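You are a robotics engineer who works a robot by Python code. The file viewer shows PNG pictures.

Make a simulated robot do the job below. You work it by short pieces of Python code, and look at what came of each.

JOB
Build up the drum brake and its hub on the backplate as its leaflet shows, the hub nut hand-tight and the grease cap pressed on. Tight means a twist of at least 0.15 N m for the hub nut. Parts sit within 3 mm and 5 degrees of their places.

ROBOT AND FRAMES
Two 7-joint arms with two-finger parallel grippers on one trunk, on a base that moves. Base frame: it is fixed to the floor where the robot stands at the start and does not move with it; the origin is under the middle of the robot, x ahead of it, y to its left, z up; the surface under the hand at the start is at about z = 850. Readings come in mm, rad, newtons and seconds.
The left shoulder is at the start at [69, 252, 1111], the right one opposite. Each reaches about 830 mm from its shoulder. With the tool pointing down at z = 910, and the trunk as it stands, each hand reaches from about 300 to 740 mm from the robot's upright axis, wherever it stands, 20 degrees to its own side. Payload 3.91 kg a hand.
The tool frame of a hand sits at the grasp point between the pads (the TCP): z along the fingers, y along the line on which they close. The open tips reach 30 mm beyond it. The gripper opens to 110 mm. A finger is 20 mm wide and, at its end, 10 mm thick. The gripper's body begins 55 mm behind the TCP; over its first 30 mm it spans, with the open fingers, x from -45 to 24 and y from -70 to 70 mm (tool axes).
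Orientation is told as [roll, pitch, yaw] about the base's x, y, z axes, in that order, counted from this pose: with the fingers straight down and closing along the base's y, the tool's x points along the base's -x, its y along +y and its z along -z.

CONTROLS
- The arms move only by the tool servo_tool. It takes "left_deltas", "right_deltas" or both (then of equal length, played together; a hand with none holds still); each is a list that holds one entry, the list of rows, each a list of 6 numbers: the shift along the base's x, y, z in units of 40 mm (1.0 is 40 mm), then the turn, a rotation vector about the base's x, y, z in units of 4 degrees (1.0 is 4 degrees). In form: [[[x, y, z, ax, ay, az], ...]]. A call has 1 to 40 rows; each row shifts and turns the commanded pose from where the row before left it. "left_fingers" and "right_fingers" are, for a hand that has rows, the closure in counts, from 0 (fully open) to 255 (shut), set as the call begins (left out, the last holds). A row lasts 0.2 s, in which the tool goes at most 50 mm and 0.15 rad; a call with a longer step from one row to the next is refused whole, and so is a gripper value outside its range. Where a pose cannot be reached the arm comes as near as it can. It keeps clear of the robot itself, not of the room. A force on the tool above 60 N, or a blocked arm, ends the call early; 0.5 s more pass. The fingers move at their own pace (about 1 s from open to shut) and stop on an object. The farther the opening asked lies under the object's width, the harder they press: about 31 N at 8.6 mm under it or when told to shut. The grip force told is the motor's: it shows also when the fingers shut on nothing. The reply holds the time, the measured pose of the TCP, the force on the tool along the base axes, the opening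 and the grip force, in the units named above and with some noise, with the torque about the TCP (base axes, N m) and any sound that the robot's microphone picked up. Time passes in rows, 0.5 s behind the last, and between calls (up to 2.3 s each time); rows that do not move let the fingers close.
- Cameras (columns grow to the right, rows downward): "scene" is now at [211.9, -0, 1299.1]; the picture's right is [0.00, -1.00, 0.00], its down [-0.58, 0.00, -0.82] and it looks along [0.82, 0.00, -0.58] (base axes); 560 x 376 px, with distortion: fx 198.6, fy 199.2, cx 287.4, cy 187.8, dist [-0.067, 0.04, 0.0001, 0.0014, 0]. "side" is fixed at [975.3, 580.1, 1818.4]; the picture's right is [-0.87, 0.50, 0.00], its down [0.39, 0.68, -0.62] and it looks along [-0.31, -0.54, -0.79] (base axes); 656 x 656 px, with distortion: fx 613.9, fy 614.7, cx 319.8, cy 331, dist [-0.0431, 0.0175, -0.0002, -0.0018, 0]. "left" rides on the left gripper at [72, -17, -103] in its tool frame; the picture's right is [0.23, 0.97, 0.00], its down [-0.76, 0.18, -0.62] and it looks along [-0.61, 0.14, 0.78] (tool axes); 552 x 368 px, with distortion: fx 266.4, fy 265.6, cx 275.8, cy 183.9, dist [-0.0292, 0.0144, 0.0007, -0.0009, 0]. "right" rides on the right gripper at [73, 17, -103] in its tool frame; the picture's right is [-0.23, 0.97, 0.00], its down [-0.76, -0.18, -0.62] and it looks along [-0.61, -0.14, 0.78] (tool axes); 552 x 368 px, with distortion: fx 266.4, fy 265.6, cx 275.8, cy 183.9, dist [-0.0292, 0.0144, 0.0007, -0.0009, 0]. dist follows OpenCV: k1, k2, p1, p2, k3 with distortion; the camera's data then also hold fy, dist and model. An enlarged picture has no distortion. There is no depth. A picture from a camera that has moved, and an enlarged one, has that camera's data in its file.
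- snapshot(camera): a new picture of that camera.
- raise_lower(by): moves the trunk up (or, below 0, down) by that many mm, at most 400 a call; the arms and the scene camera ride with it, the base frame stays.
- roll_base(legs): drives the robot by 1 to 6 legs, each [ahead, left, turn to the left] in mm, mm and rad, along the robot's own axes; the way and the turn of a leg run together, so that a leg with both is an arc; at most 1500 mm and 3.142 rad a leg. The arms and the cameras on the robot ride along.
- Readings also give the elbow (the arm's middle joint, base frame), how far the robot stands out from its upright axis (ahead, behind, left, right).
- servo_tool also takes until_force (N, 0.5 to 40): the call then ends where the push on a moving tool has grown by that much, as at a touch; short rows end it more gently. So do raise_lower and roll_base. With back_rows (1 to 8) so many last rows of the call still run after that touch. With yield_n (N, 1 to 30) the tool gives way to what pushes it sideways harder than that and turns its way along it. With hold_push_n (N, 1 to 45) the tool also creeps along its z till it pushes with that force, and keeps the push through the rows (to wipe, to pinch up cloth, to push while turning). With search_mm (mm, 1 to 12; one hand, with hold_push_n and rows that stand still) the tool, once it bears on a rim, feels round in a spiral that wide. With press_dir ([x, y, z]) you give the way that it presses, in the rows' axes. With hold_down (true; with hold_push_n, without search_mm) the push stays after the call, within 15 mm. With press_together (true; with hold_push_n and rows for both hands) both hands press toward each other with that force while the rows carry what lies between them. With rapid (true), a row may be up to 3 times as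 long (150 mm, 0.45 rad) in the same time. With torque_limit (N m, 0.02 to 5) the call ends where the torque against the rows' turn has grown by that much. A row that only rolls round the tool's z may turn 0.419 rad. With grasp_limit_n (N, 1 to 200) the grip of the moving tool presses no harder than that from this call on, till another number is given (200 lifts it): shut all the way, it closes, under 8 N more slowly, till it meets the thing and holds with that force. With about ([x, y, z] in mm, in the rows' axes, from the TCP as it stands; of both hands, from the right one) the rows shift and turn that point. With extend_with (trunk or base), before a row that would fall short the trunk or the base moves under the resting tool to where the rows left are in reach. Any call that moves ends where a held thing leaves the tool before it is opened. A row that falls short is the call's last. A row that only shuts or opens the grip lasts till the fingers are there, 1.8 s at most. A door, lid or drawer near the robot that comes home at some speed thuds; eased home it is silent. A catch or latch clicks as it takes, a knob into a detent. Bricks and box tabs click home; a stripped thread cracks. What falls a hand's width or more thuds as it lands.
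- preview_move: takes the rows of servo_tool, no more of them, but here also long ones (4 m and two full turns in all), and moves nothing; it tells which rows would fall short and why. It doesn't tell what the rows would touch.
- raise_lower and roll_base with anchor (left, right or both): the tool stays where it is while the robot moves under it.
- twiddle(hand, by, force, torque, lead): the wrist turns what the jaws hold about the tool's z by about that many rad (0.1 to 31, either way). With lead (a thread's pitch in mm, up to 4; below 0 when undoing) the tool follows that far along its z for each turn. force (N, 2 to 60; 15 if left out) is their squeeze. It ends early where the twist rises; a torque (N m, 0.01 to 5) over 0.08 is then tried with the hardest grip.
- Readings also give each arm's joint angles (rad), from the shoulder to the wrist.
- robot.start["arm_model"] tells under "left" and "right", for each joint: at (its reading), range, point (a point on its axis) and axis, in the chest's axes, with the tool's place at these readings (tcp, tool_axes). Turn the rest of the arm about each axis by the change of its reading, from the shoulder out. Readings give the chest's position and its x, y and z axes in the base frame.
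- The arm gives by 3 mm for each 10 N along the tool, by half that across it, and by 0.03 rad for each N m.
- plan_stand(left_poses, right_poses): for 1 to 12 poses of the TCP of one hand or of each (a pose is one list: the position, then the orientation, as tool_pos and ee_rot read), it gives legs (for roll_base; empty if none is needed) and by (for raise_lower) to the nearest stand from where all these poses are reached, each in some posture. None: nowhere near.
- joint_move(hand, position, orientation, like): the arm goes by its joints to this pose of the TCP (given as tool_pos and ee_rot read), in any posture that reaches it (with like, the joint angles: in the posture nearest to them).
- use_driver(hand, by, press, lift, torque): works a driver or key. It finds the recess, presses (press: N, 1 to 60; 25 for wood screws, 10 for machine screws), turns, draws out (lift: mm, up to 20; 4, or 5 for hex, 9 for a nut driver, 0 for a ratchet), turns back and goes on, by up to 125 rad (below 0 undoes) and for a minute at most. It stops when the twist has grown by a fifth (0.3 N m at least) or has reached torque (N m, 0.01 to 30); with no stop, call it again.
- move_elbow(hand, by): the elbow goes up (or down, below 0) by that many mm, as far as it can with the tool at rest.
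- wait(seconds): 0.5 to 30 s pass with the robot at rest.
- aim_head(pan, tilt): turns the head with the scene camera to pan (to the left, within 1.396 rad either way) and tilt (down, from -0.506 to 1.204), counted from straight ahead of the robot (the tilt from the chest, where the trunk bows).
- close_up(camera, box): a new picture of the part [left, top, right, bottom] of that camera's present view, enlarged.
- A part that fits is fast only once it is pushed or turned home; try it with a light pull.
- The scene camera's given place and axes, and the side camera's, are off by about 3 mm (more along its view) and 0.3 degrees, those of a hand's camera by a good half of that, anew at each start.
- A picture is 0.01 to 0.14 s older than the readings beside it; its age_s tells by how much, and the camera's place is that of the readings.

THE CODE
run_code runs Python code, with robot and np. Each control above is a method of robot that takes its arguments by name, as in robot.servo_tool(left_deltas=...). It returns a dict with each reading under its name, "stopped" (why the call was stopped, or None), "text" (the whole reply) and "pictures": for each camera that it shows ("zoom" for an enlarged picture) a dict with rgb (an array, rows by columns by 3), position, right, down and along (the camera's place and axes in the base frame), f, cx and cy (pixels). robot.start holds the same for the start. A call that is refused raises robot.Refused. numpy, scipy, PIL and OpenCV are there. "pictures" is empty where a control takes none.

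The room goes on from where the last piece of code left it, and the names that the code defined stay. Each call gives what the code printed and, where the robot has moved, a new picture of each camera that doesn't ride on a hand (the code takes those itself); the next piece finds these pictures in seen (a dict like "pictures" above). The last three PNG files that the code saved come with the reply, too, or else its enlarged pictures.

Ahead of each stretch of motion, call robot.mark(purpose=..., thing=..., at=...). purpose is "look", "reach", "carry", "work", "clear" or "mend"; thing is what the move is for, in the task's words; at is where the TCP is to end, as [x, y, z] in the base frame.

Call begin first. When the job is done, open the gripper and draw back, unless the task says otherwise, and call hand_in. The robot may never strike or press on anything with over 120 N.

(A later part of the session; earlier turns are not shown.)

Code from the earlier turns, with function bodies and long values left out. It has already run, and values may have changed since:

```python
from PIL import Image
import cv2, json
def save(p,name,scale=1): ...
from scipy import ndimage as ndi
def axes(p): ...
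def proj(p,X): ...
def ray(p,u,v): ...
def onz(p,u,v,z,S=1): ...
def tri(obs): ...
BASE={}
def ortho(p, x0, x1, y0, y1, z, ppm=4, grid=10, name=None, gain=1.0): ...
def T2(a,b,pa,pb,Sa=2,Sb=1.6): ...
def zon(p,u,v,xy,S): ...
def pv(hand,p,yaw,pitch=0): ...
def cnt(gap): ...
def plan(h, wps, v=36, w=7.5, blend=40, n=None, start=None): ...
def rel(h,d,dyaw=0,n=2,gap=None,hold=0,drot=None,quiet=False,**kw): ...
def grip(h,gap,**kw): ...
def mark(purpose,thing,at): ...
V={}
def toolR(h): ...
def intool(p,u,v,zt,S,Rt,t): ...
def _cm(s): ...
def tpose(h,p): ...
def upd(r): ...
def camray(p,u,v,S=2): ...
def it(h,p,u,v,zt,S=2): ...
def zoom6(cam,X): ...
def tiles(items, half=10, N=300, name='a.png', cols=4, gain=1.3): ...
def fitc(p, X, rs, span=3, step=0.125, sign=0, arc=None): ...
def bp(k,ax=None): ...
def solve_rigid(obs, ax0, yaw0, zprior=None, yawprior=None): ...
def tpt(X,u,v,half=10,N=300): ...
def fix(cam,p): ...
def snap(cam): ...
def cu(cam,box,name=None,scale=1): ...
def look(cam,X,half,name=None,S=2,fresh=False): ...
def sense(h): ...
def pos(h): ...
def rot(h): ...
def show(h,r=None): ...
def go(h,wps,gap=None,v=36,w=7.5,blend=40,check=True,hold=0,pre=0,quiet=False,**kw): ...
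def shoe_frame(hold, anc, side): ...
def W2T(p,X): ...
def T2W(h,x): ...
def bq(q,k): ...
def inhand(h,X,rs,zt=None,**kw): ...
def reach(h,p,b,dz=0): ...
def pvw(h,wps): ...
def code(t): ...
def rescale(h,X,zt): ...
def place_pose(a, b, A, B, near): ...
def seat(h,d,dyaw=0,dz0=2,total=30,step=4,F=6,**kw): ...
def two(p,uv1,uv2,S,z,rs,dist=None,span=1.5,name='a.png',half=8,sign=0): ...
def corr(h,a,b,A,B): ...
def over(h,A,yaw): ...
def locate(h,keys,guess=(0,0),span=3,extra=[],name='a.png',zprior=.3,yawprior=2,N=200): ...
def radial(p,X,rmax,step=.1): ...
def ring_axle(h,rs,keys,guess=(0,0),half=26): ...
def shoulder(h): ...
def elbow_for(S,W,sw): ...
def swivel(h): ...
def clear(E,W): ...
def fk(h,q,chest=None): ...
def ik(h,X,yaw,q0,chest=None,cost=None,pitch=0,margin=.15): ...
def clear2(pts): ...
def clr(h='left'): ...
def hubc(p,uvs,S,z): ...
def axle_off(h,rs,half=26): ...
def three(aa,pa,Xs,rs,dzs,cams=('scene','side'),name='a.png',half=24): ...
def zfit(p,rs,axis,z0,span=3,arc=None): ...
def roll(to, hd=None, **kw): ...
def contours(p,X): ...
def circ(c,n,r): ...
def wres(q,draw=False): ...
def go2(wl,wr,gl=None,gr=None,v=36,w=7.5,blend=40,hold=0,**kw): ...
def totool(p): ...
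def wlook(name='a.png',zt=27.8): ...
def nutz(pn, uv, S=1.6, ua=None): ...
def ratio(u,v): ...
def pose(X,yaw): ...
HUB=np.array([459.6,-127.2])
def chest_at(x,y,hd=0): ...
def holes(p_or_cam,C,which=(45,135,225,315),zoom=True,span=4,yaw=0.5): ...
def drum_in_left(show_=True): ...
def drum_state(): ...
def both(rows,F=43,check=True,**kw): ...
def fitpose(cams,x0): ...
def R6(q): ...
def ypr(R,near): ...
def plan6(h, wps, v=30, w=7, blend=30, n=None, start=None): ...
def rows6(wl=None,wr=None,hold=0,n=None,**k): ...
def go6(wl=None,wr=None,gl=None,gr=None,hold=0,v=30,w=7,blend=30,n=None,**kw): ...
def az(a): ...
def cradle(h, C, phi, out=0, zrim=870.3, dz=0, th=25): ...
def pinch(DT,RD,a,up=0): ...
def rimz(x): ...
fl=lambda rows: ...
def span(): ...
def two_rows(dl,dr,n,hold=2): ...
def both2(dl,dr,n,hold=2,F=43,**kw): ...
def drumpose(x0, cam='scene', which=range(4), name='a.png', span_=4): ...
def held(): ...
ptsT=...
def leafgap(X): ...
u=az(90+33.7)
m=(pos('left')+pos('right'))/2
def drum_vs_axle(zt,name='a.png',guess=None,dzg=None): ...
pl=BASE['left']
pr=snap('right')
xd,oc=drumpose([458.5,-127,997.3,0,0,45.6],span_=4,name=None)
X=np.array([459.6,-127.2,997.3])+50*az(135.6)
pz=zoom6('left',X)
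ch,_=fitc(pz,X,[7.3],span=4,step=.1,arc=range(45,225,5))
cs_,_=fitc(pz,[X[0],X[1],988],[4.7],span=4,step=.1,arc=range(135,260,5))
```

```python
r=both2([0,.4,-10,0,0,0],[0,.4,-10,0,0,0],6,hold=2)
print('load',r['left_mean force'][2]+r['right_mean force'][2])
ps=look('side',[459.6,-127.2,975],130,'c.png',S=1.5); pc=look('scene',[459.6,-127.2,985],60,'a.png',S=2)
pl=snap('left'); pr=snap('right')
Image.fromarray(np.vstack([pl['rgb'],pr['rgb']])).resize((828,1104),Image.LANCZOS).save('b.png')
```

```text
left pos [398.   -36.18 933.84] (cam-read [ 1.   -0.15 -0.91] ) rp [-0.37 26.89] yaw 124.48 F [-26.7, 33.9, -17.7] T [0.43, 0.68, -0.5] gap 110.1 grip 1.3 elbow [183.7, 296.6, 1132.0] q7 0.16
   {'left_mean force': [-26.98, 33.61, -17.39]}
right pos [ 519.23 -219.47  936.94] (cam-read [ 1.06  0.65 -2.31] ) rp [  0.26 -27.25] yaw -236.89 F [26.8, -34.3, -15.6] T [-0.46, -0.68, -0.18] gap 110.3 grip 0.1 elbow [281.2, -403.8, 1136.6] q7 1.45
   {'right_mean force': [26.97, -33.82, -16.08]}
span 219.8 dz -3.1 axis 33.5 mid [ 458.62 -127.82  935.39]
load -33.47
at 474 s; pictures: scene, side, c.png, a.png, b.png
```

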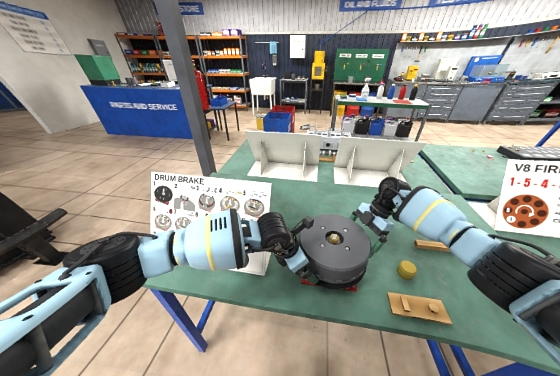

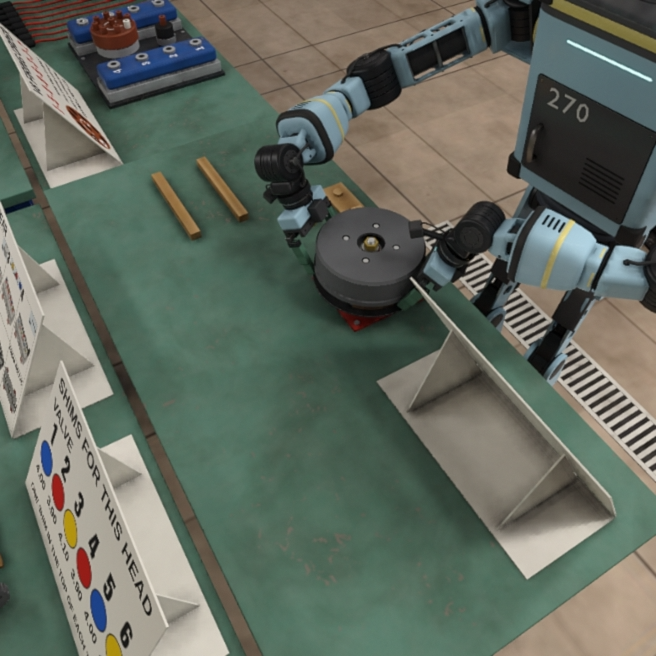

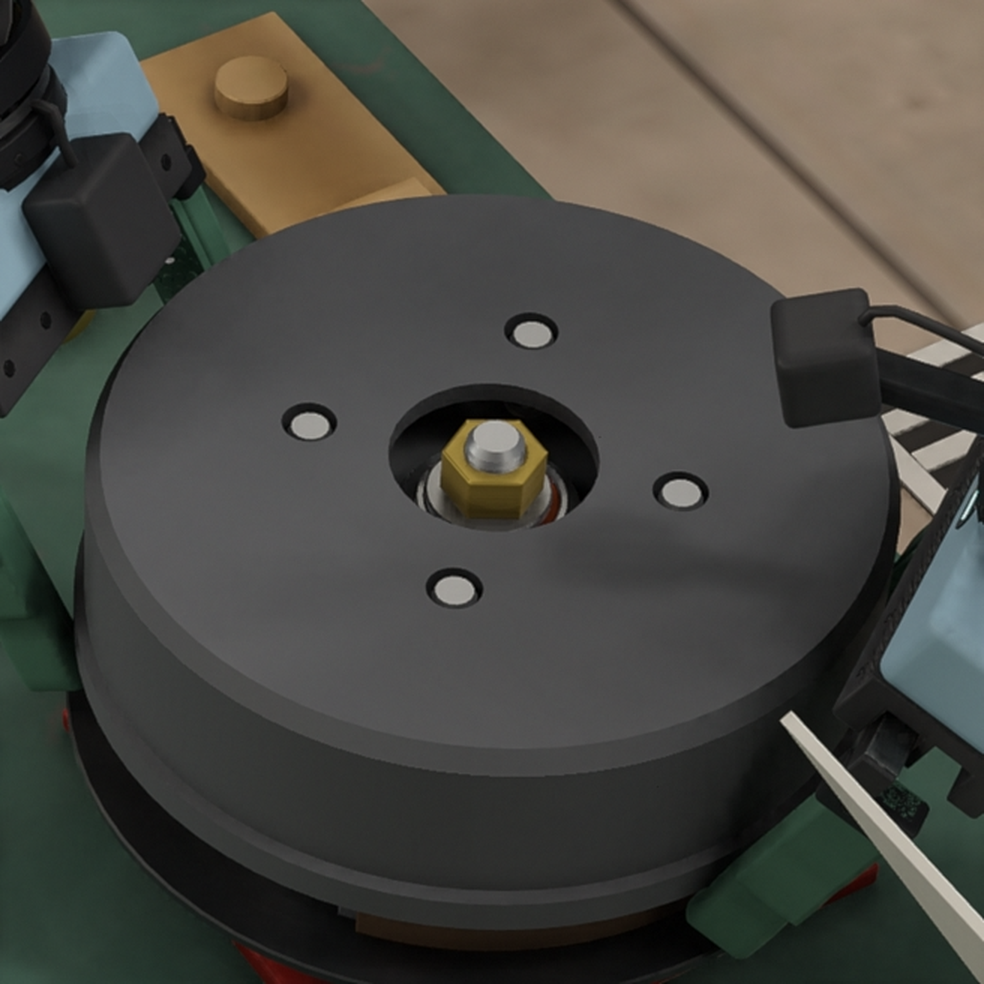

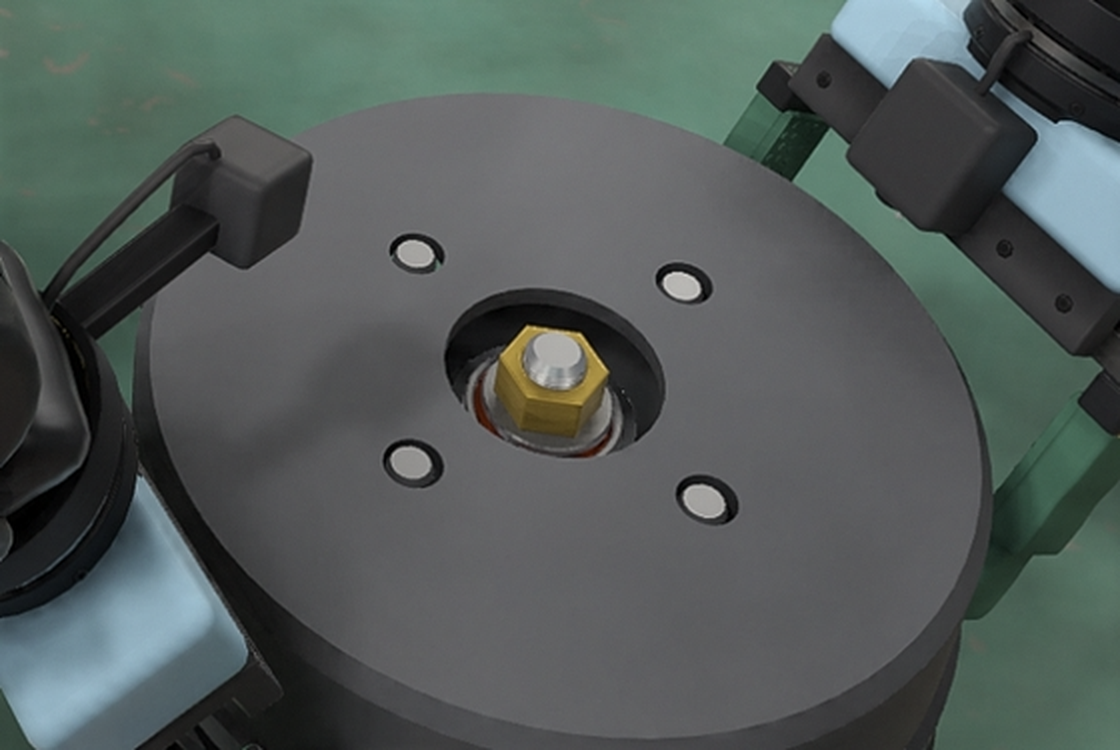

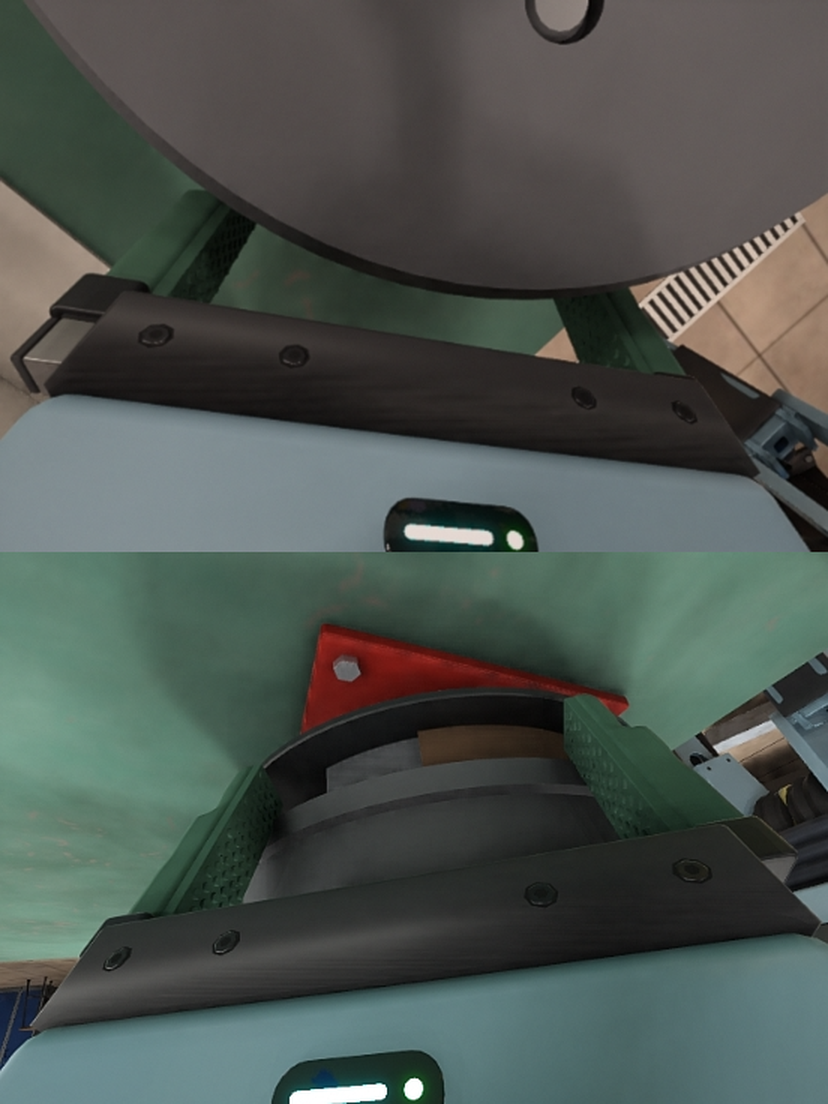

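```python
r=both2([0,.2,-4,0,0,0],[0,.2,-6,0,0,0],4,hold=2,F=24)
print('load',r['left_mean force'][2]+r['right_mean force'][2])
xs,os_=drumpose([459.4,-128,982,0,0,45.6],cam='side',name='a.png',span_=4)
ps=look('side',[459.6,-127.2,955],130,'c.png',S=1.5)
pl=snap('left'); pr=snap('right')
Image.fromarray(np.vstack([pl['rgb'],pr['rgb']])).resize((828,1104),Image.LANCZOS).save('b.png')
```

```text
left pos [397.4  -35.59 932.52] (cam-read [ 1.19 -0.59  0.23] ) rp [-0.5  28.01] yaw 124.83 F [-14.9, 20.0, -16.0] T [0.2, 0.57, -0.16] gap 110.1 grip 1.7 elbow [182.9, 295.0, 1132.0] q7 0.18
   {'left_mean force': [-15.12, 19.24, -16.05]}
right pos [ 520.04 -218.28  928.34] (cam-read [ 0.27  0.85 -0.71] ) rp [  0.32 -28.12] yaw -236.38 F [15.1, -19.7, -17.8] T [-0.4, -0.59, -0.24] gap 110.3 grip 0.6 elbow [284.3, -399.0, 1138.1] q7 1.41
   {'right_mean force': [15.18, -18.97, -17.37]}
span 220.0 dz 4.2 axis 33.9 mid [ 458.72 -126.93  930.43]
load -33.42
side [ 458.94 -130.85  980.37    1.37    0.96   46.13] res 0.09
at 476 s; pictures: scene, side, a.png, c.png, b.png
```

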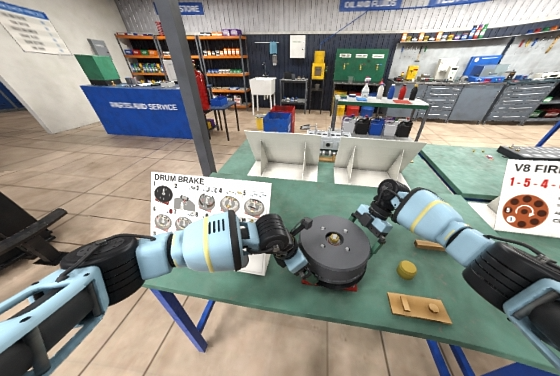

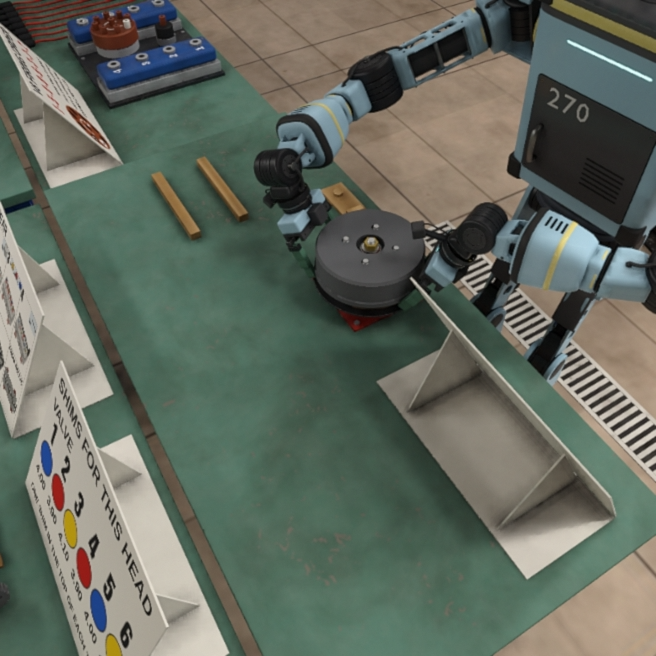

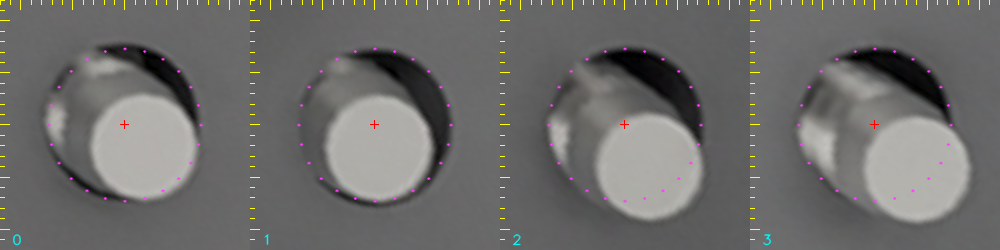

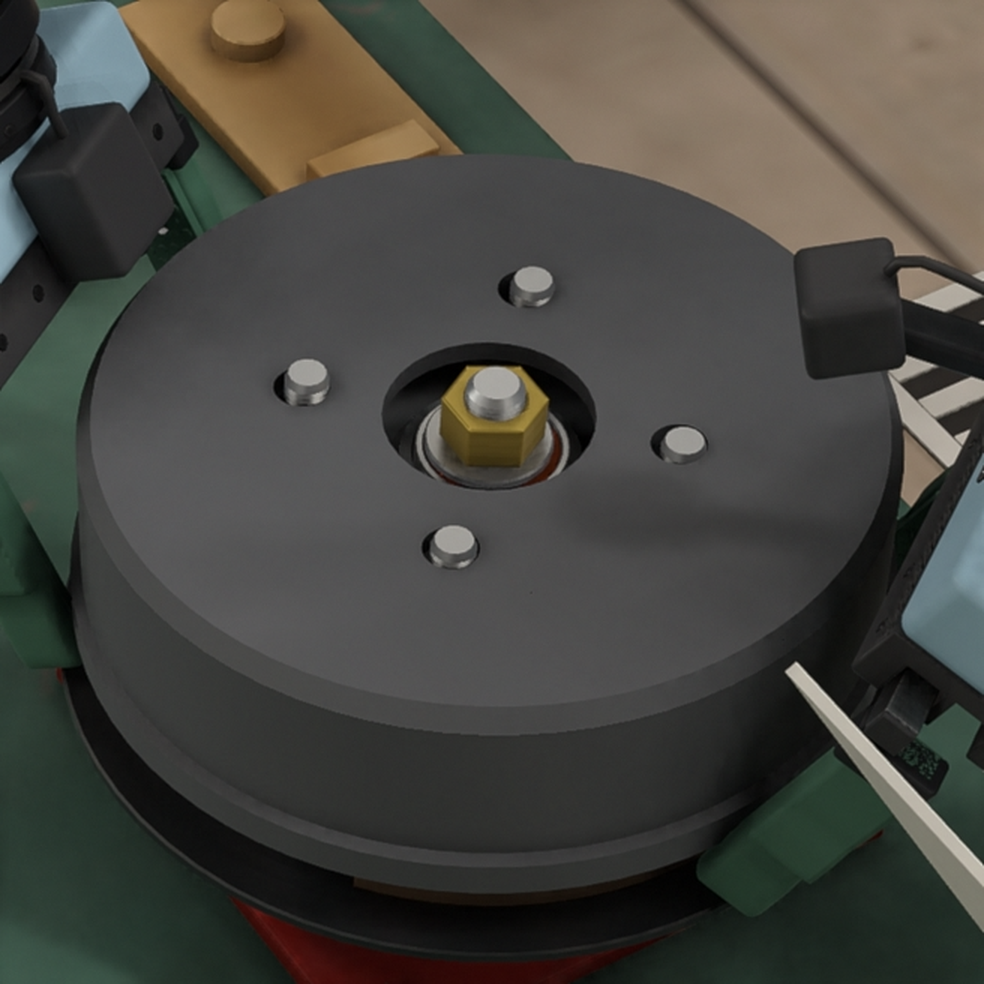

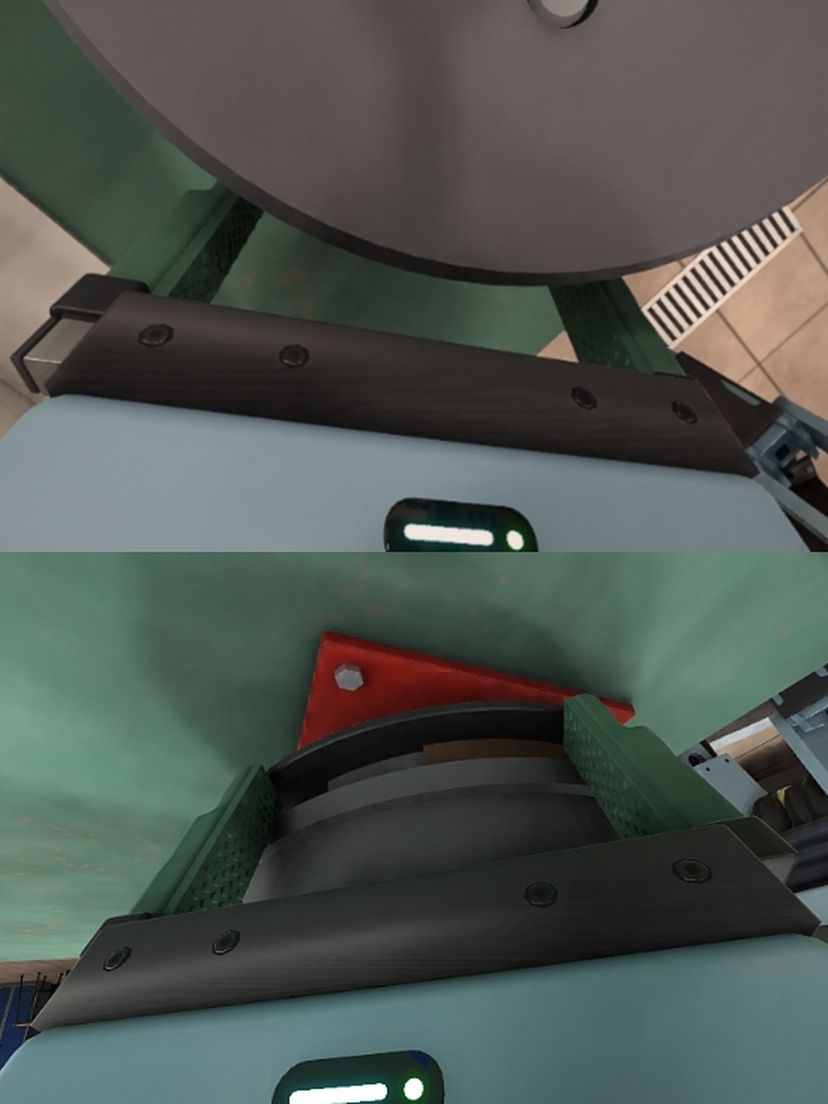

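```python
r=both2([0,0,-3,0,0,0],[0,0,0,0,0,0],3,hold=5,F=11)
print('load',r['left_mean force'][2]+r['right_mean force'][2])
ps=look('side',[459.6,-127.2,955],130,'c.png',S=1.5); pc=look('scene',[459.6,-127.2,970],60,'a.png',S=2)
pl=snap('left'); pr=snap('right')
Image.fromarray(np.vstack([pl['rgb'],pr['rgb']])).resize((828,1104),Image.LANCZOS).save('b.png')
```

```text
left pos [393.98 -31.62 930.17] (cam-read [ 1.35  0.15 -0.85] ) rp [-1.27 28.4 ] yaw 124.53 F [-8.2, 11.4, -14.2] T [0.41, 0.22, -0.11] gap 110.0 grip 0.7 elbow [174.8, 302.9, 1132.6] q7 0.19
   {'left_mean force': [-8.29, 10.79, -15.77]}
right pos [ 522.43 -219.85  935.92] (cam-read [-1.54  0.3  -0.15] ) rp [  0.71 -28.61] yaw -235.98 F [9.1, -13.6, -2.5] T [-0.39, -0.16, -0.05] gap 110.2 grip 0.0 elbow [282.9, -394.4, 1141.3] q7 1.38
   {'right_mean force': [9.15, -11.38, -13.6]}
span 227.9 dz -5.8 axis 34.3 mid [ 458.2  -125.74  933.05]
load -29.369999999999997
at 478 s; pictures: scene, side, c.png, a.png, b.png
```

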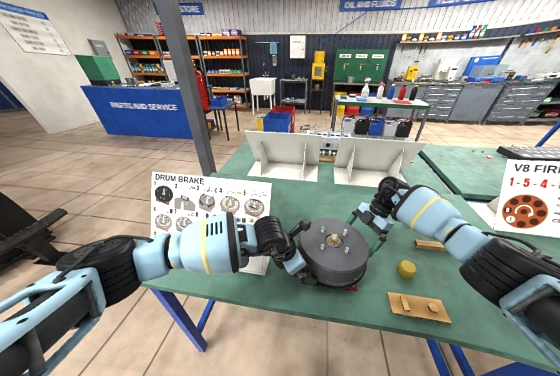

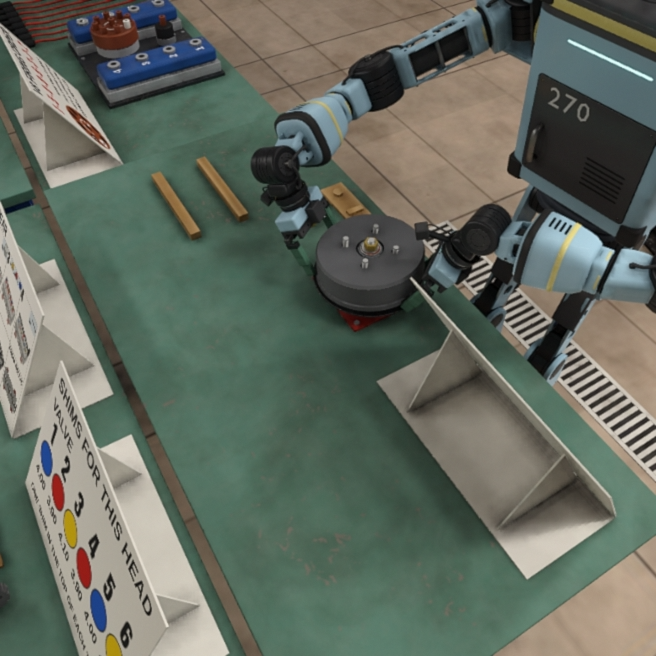

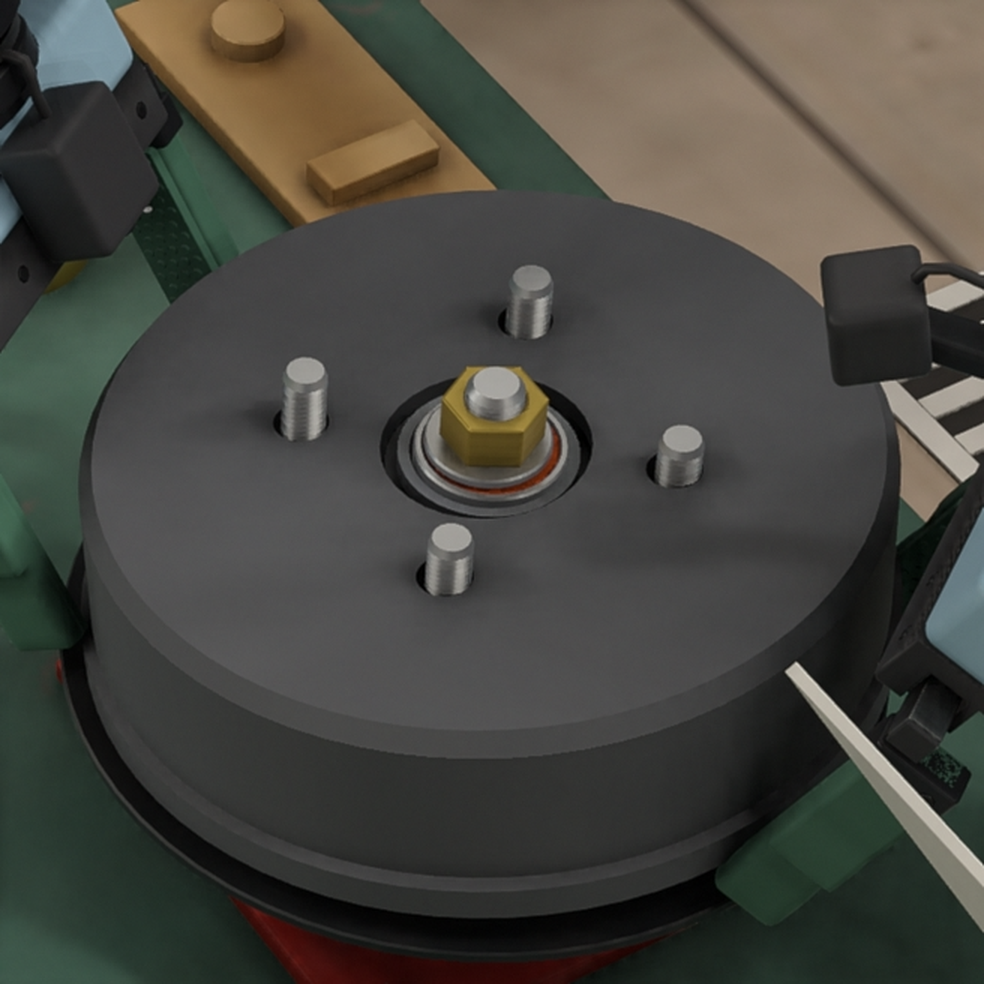

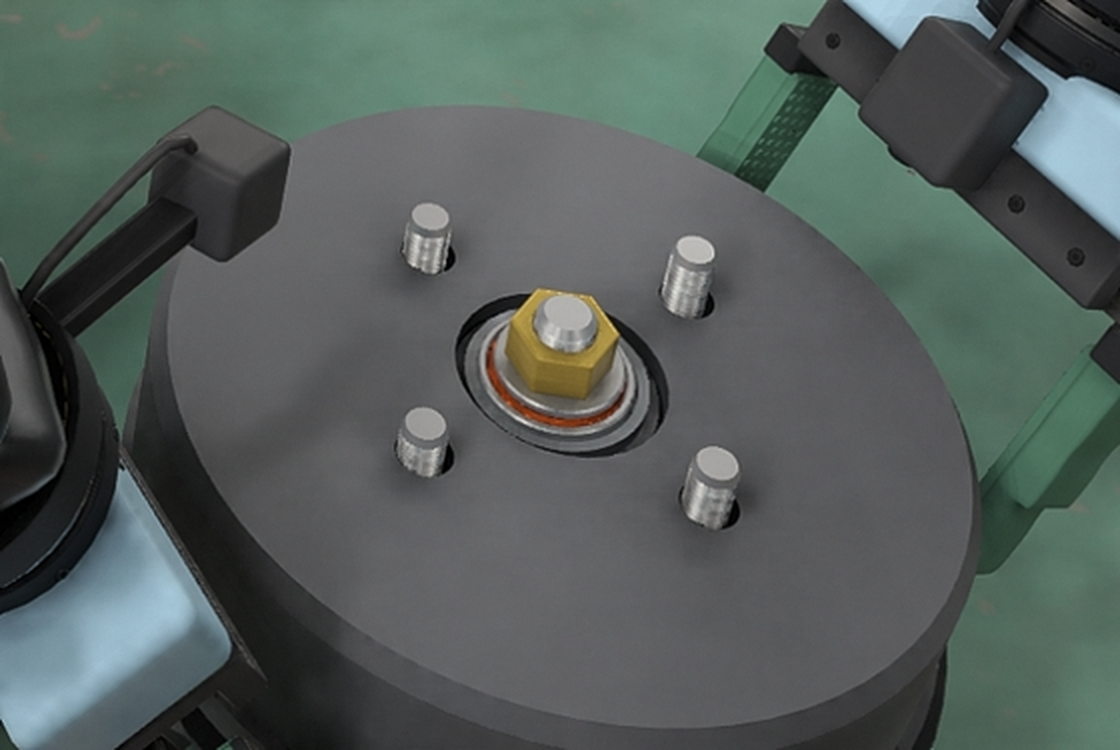

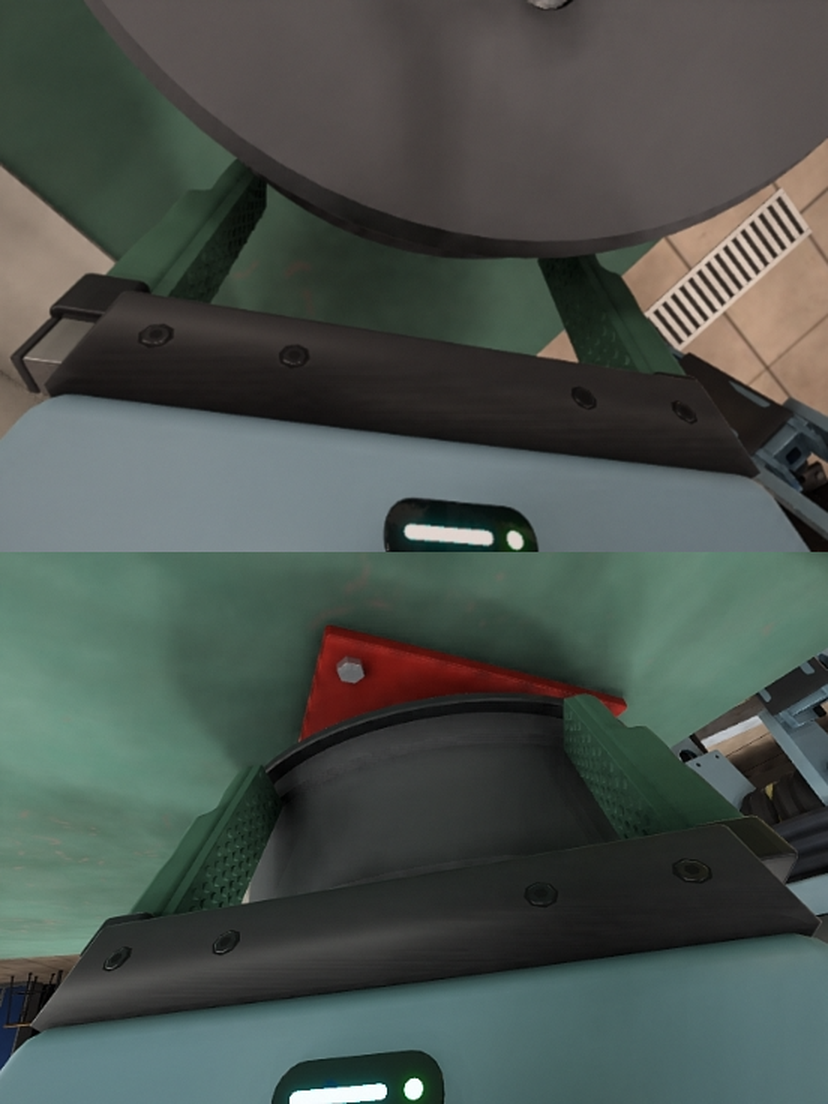

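```python
u=az(124.3)
mark('clear','drum',list(pos('left')+u*12))
rows=fl([np.r_[u*1.6/40,0,0,0][:6]+np.array([0,0,-.35/40,0,0,0])]*8+[[0]*6]*2)
r=upd(robot.servo_tool(left_deltas=[rows])); show('left',r); show('right',r); span()
ps=look('side',[459.6,-127.2,955],130,'c.png',S=1.5); pc=look('scene',[459.6,-127.2,970],60,'a.png',S=2)
pl=snap('left'); pr=snap('right')
Image.fromarray(np.vstack([pl['rgb'],pr['rgb']])).resize((828,1104),Image.LANCZOS).save('b.png')
```

```text
left pos [388.71 -26.28 940.3 ] (cam-read [ 0.43  0.84 -0.01] ) rp [-1.51 30.39] yaw 124.41 F [-0.3, -0.1, 0.0] T [-0.05, 0.01, 0.02] gap 109.8 grip 0.1 elbow [173.9, 315.9, 1131.4] q7 0.20
   {'left_mean force': [-0.25, -0.12, 0.17]}
right pos [ 524.12 -220.81  938.28] (cam-read [ 2.04  0.17 -1.05] ) rp [  0.05 -29.12] yaw -235.67 F [8.3, -10.8, -0.9] T [-0.23, -0.19, -0.06] gap 110.2 grip 0.0 elbow [284.0, -392.4, 1142.8] q7 1.37
   {'right_mean force': [8.89, -11.75, 0.98]}
span 237.0 dz 2.0 axis 34.8 mid [ 456.42 -123.55  939.29]
at 481 s; pictures: scene, side, c.png, a.png, b.png
```

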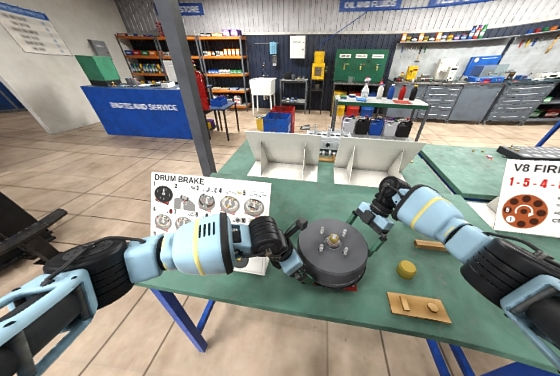

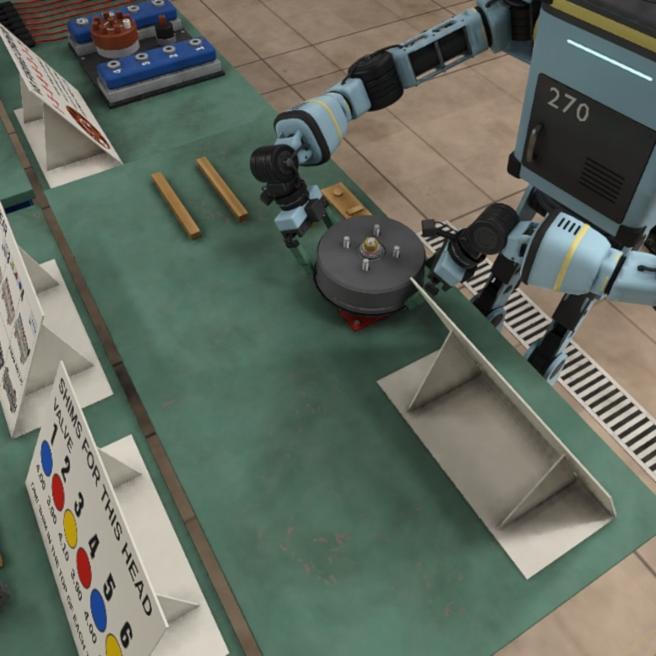

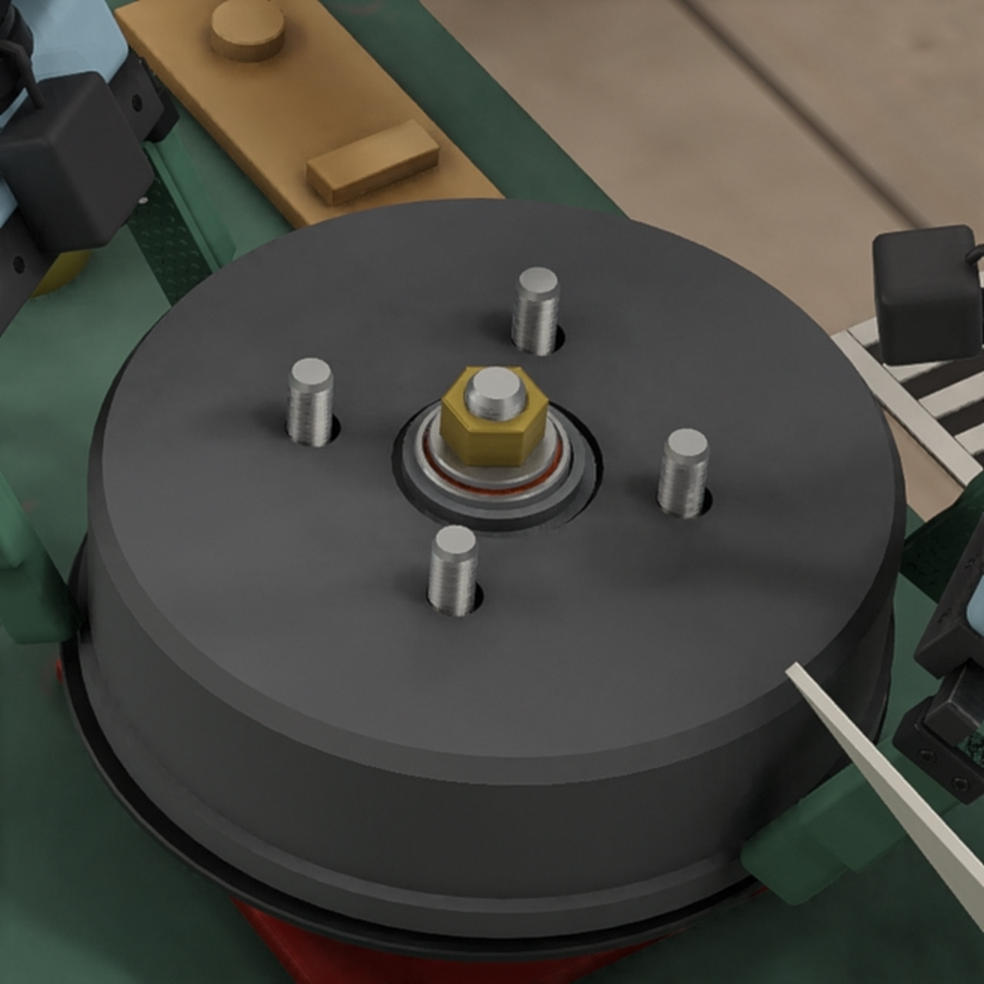

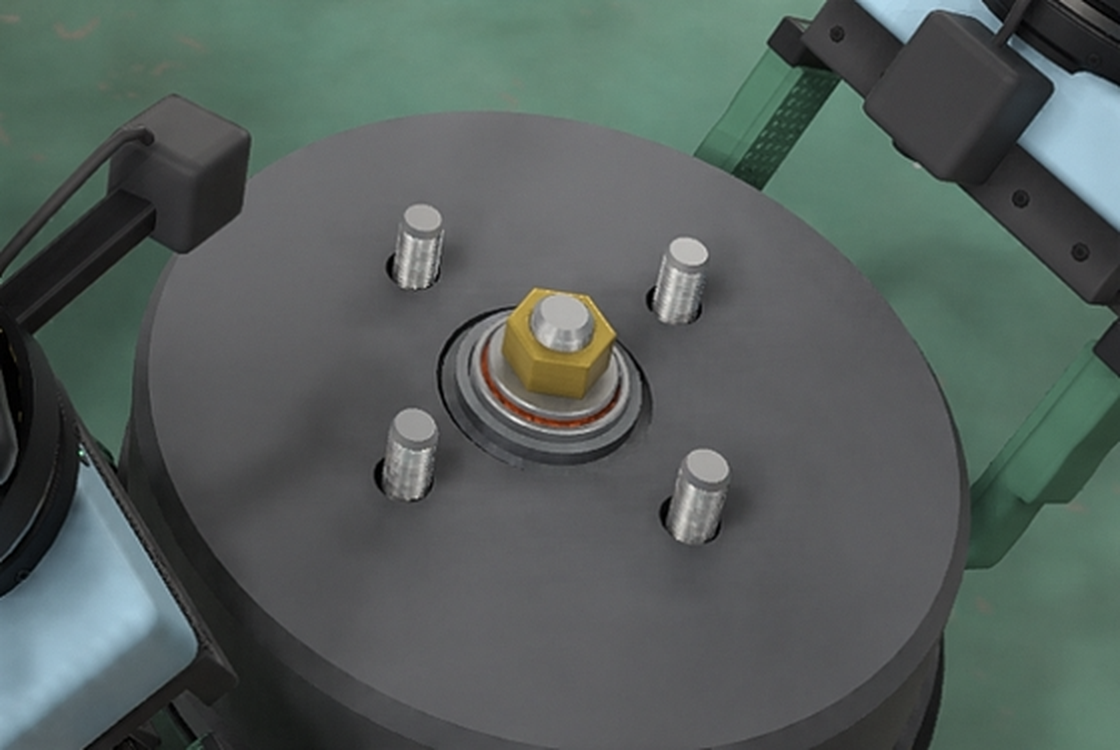

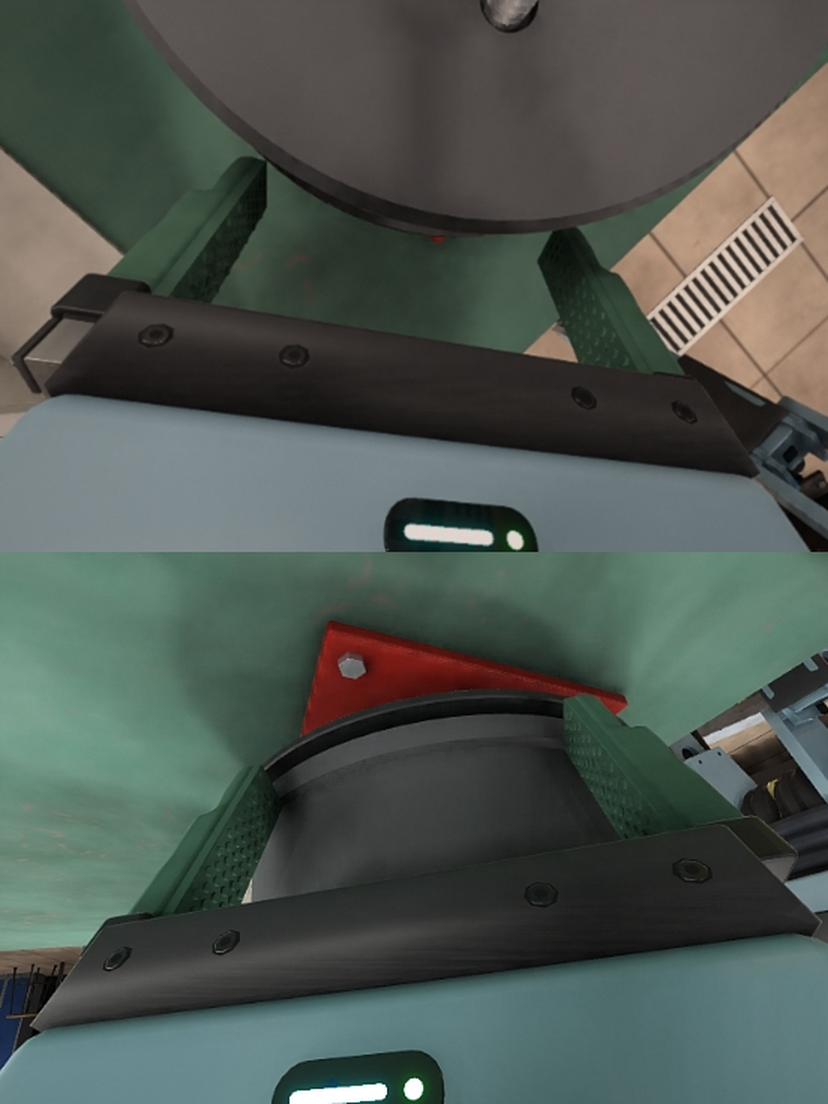

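```python
def edgepts(p,C,rr,span=4,angs=range(0,360,4)):
    # strongest radial edge near radius rr on the plane of C, as pixels
    im=cv2.GaussianBlur(np.sqrt(p['rgb'].astype(np.float32).mean(2)+4),(0,0),.8); out=[]
    rs=np.arange(rr-span,rr+span,.1)
    for a in angs:
        uv=np.array([proj(p,np.array(C)+r_*az(a)) for r_ in rs]); g=np.abs(np.gradient(ndi.map_coordinates(im,[uv[:,1],uv[:,0]],order=1)))
        i=g.argmax(); out.append((a,rs[i],g[i]))
    return np.array(out)
def drum_final(name='a.png'):
    res={}; items=[]
    for cam in ('side','scene'):
        snap(cam); pa=zoom6(cam,[*HUB,994.3]); ca,_=fitc(pa,[*HUB,994.3],[5.85],span=4,step=.1,sign=-1)
        p=look(cam,[*HUB,960],118); res[cam]=(p,ca); items.append((cam,p,[ca[0],ca[1],965.5],[103,27.5]))
    tiles(items,half=115,N=700,name=name); return res
res=drum_final()
A_=[];b_=[]
for cam,(p,ca) in res.items():
    ch,s=fitc(p,[ca[0],ca[1],965.5],[103],span=4,step=.2); print(cam,'top edge',ch-ca,s)
    d=ch-np.array(p['position']); d/=np.linalg.norm(d); e1=np.cross(d,[0,0,1]); e1/=np.linalg.norm(e1); e2=np.cross(d,e1)
    for e in (e1,e2): A_.append(e); b_.append(e@(ch-ca))
    pz=zoom6(cam,[*HUB,975]); st=[fitc(pz,np.r_[ca[:2],988]+50*az(45.5+90*i),[4.7],span=3,step=.1,sign=-1)[0] for i in range(4)]; print('  studs centre',np.mean(st,0)-ca,'yaw',np.mean([(np.degrees(np.arctan2(*(q-np.mean(st,0))[[1,0]]))-90*i)%360 for i,q in enumerate(st)]))
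s,rs_=np.linalg.lstsq(np.array(A_),np.array(b_),rcond=None)[:2]; print('drum top - axle top',s,np.sqrt(rs_),'top z',994.3+s[2])
```

```text
side top edge [ -2.8  -0.6 -28.8] 0.39470154729982215
  studs centre [ 0.4   2.03 -6.3 ] yaw 44.83130225868476
scene top edge [ -1.6   0.8 -28.8] 0.4847488364825646
  studs centre [-2.33  0.85 -6.3 ] yaw 44.789807960329064
drum top - axle top [ -2.21   0.65 -27.78] [0.48] top z 966.5163349128396
at 481 s; pictures: a.png
```

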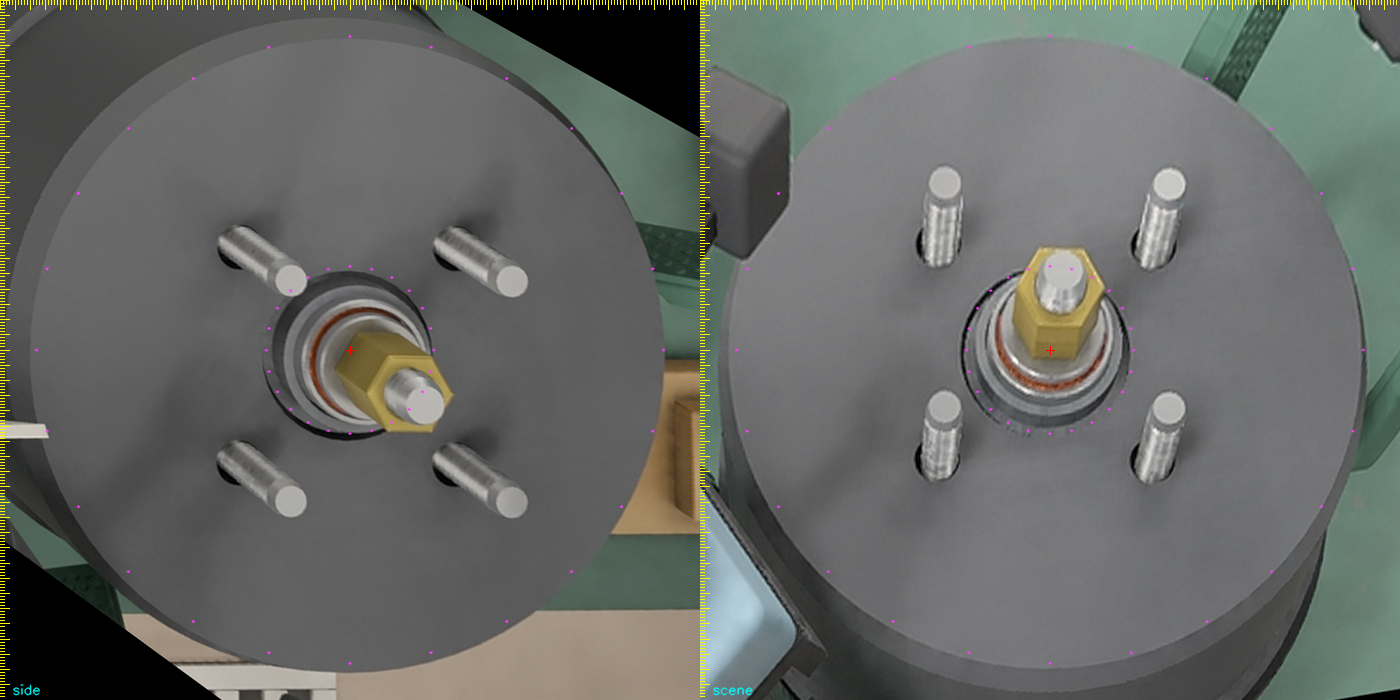

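```python
pcap=V['cap2']; 
for z in (880,882,884): print(z,fitc(pcap,[465,-383,z],[22],span=5,step=.2),fitc(V['cap1'],[465,-383,z],[22],span=5,step=.2))
mark('clear','drum',[465,-383,950])
p_=pos('right')
go6(wr=[tuple(p_-u*26+[0,0,18])+(-235.7,-29,0),(510,-320,985,-205,-12,0),(465,-383,950,-180,0,0)],v=26,w=7,blend=25,hold=1)
snap('right'); pcap=look('right',[465,-383,872],42,'b.png',S=1.6); V['cap3']=pcap
def drum_meas(name='a.png'):
    res=drum_final(name); A_=[];b_=[];A2=[];b2=[]
    for cam,(p,ca) in res.items():
        ch,s=fitc(p,[ca[0],ca[1],966.5],[104],span=4,step=.2)
        pz=zoom6(cam,[*HUB,975]); st=[fitc(pz,np.r_[ca[:2],986.5]+50*az(45+90*i),[4.7],span=3,step=.1,sign=-1)[0] for i in range(4)]; cs=np.mean(st,0)
        print(cam,'top edge',ch-ca,round(s,2),'studs',cs-ca,'yaw %.1f'%np.mean([(np.degrees(np.arctan2(*(q-cs)[[1,0]]))-90*i)%360 for i,q in enumerate(st)]))
        d=ch-np.array(p['position']); d/=np.linalg.norm(d); e1=np.cross(d,[0,0,1]); e1/=np.linalg.norm(e1); e2=np.cross(d,e1)
        for e in (e1,e2): A_.append(e); b_.append(e@(ch-ca)); b2.append(e@(cs-ca))
    for lab,b in (('drum',b_),('studs',b2)):
        s,rs_=np.linalg.lstsq(np.array(A_),np.array(b),rcond=None)[:2]; print(lab,'- axle',s[:2],'z %.1f'%(994.3+s[2]),'res',np.sqrt(rs_))
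    return res
res=drum_meas()
```

```text
880 (array([ 467.2, -379.6,  880. ]), np.float64(0.4528652347624302)) (array([ 464.6, -379.4,  880. ]), np.float64(0.9144135266542435))
882 (array([ 467.4, -380. ,  882. ]), np.float64(0.5687117705742518)) (array([ 465.4, -379.4,  882. ]), np.float64(1.1003625164429347))
884 (array([ 467.8, -380.6,  884. ]), np.float64(0.5840998128056526)) (array([ 466.2, -379.2,  884. ]), np.float64(1.1550867756207783))
right pos [ 458.78 -376.53  950.15] (cam-read [-1.25 -1.07 -0.5 ] ) rp [ 0.32 -0.56] yaw -179.71 F [-0.4, 0.5, -1.1] T [-0.02, 0.0, -0.01] gap 110.2 grip 0.1 elbow [206.1, -548.3, 1169.0] q7 0.69
side top edge [ -1.4   1.6 -27.8] 0.67 studs [-0.57  0.78 -7.8 ] yaw 44.8
scene top edge [ -1.2   1.6 -27.8] 0.62 studs [-0.9   0.67 -7.8 ] yaw 44.7
drum - axle [-1.33  1.65] z 966.6 res [0.05]
studs - axle [-0.7   0.63] z 986.3 res [0.03]
at 483 s; pictures: scene, side, b.png, a.png
```

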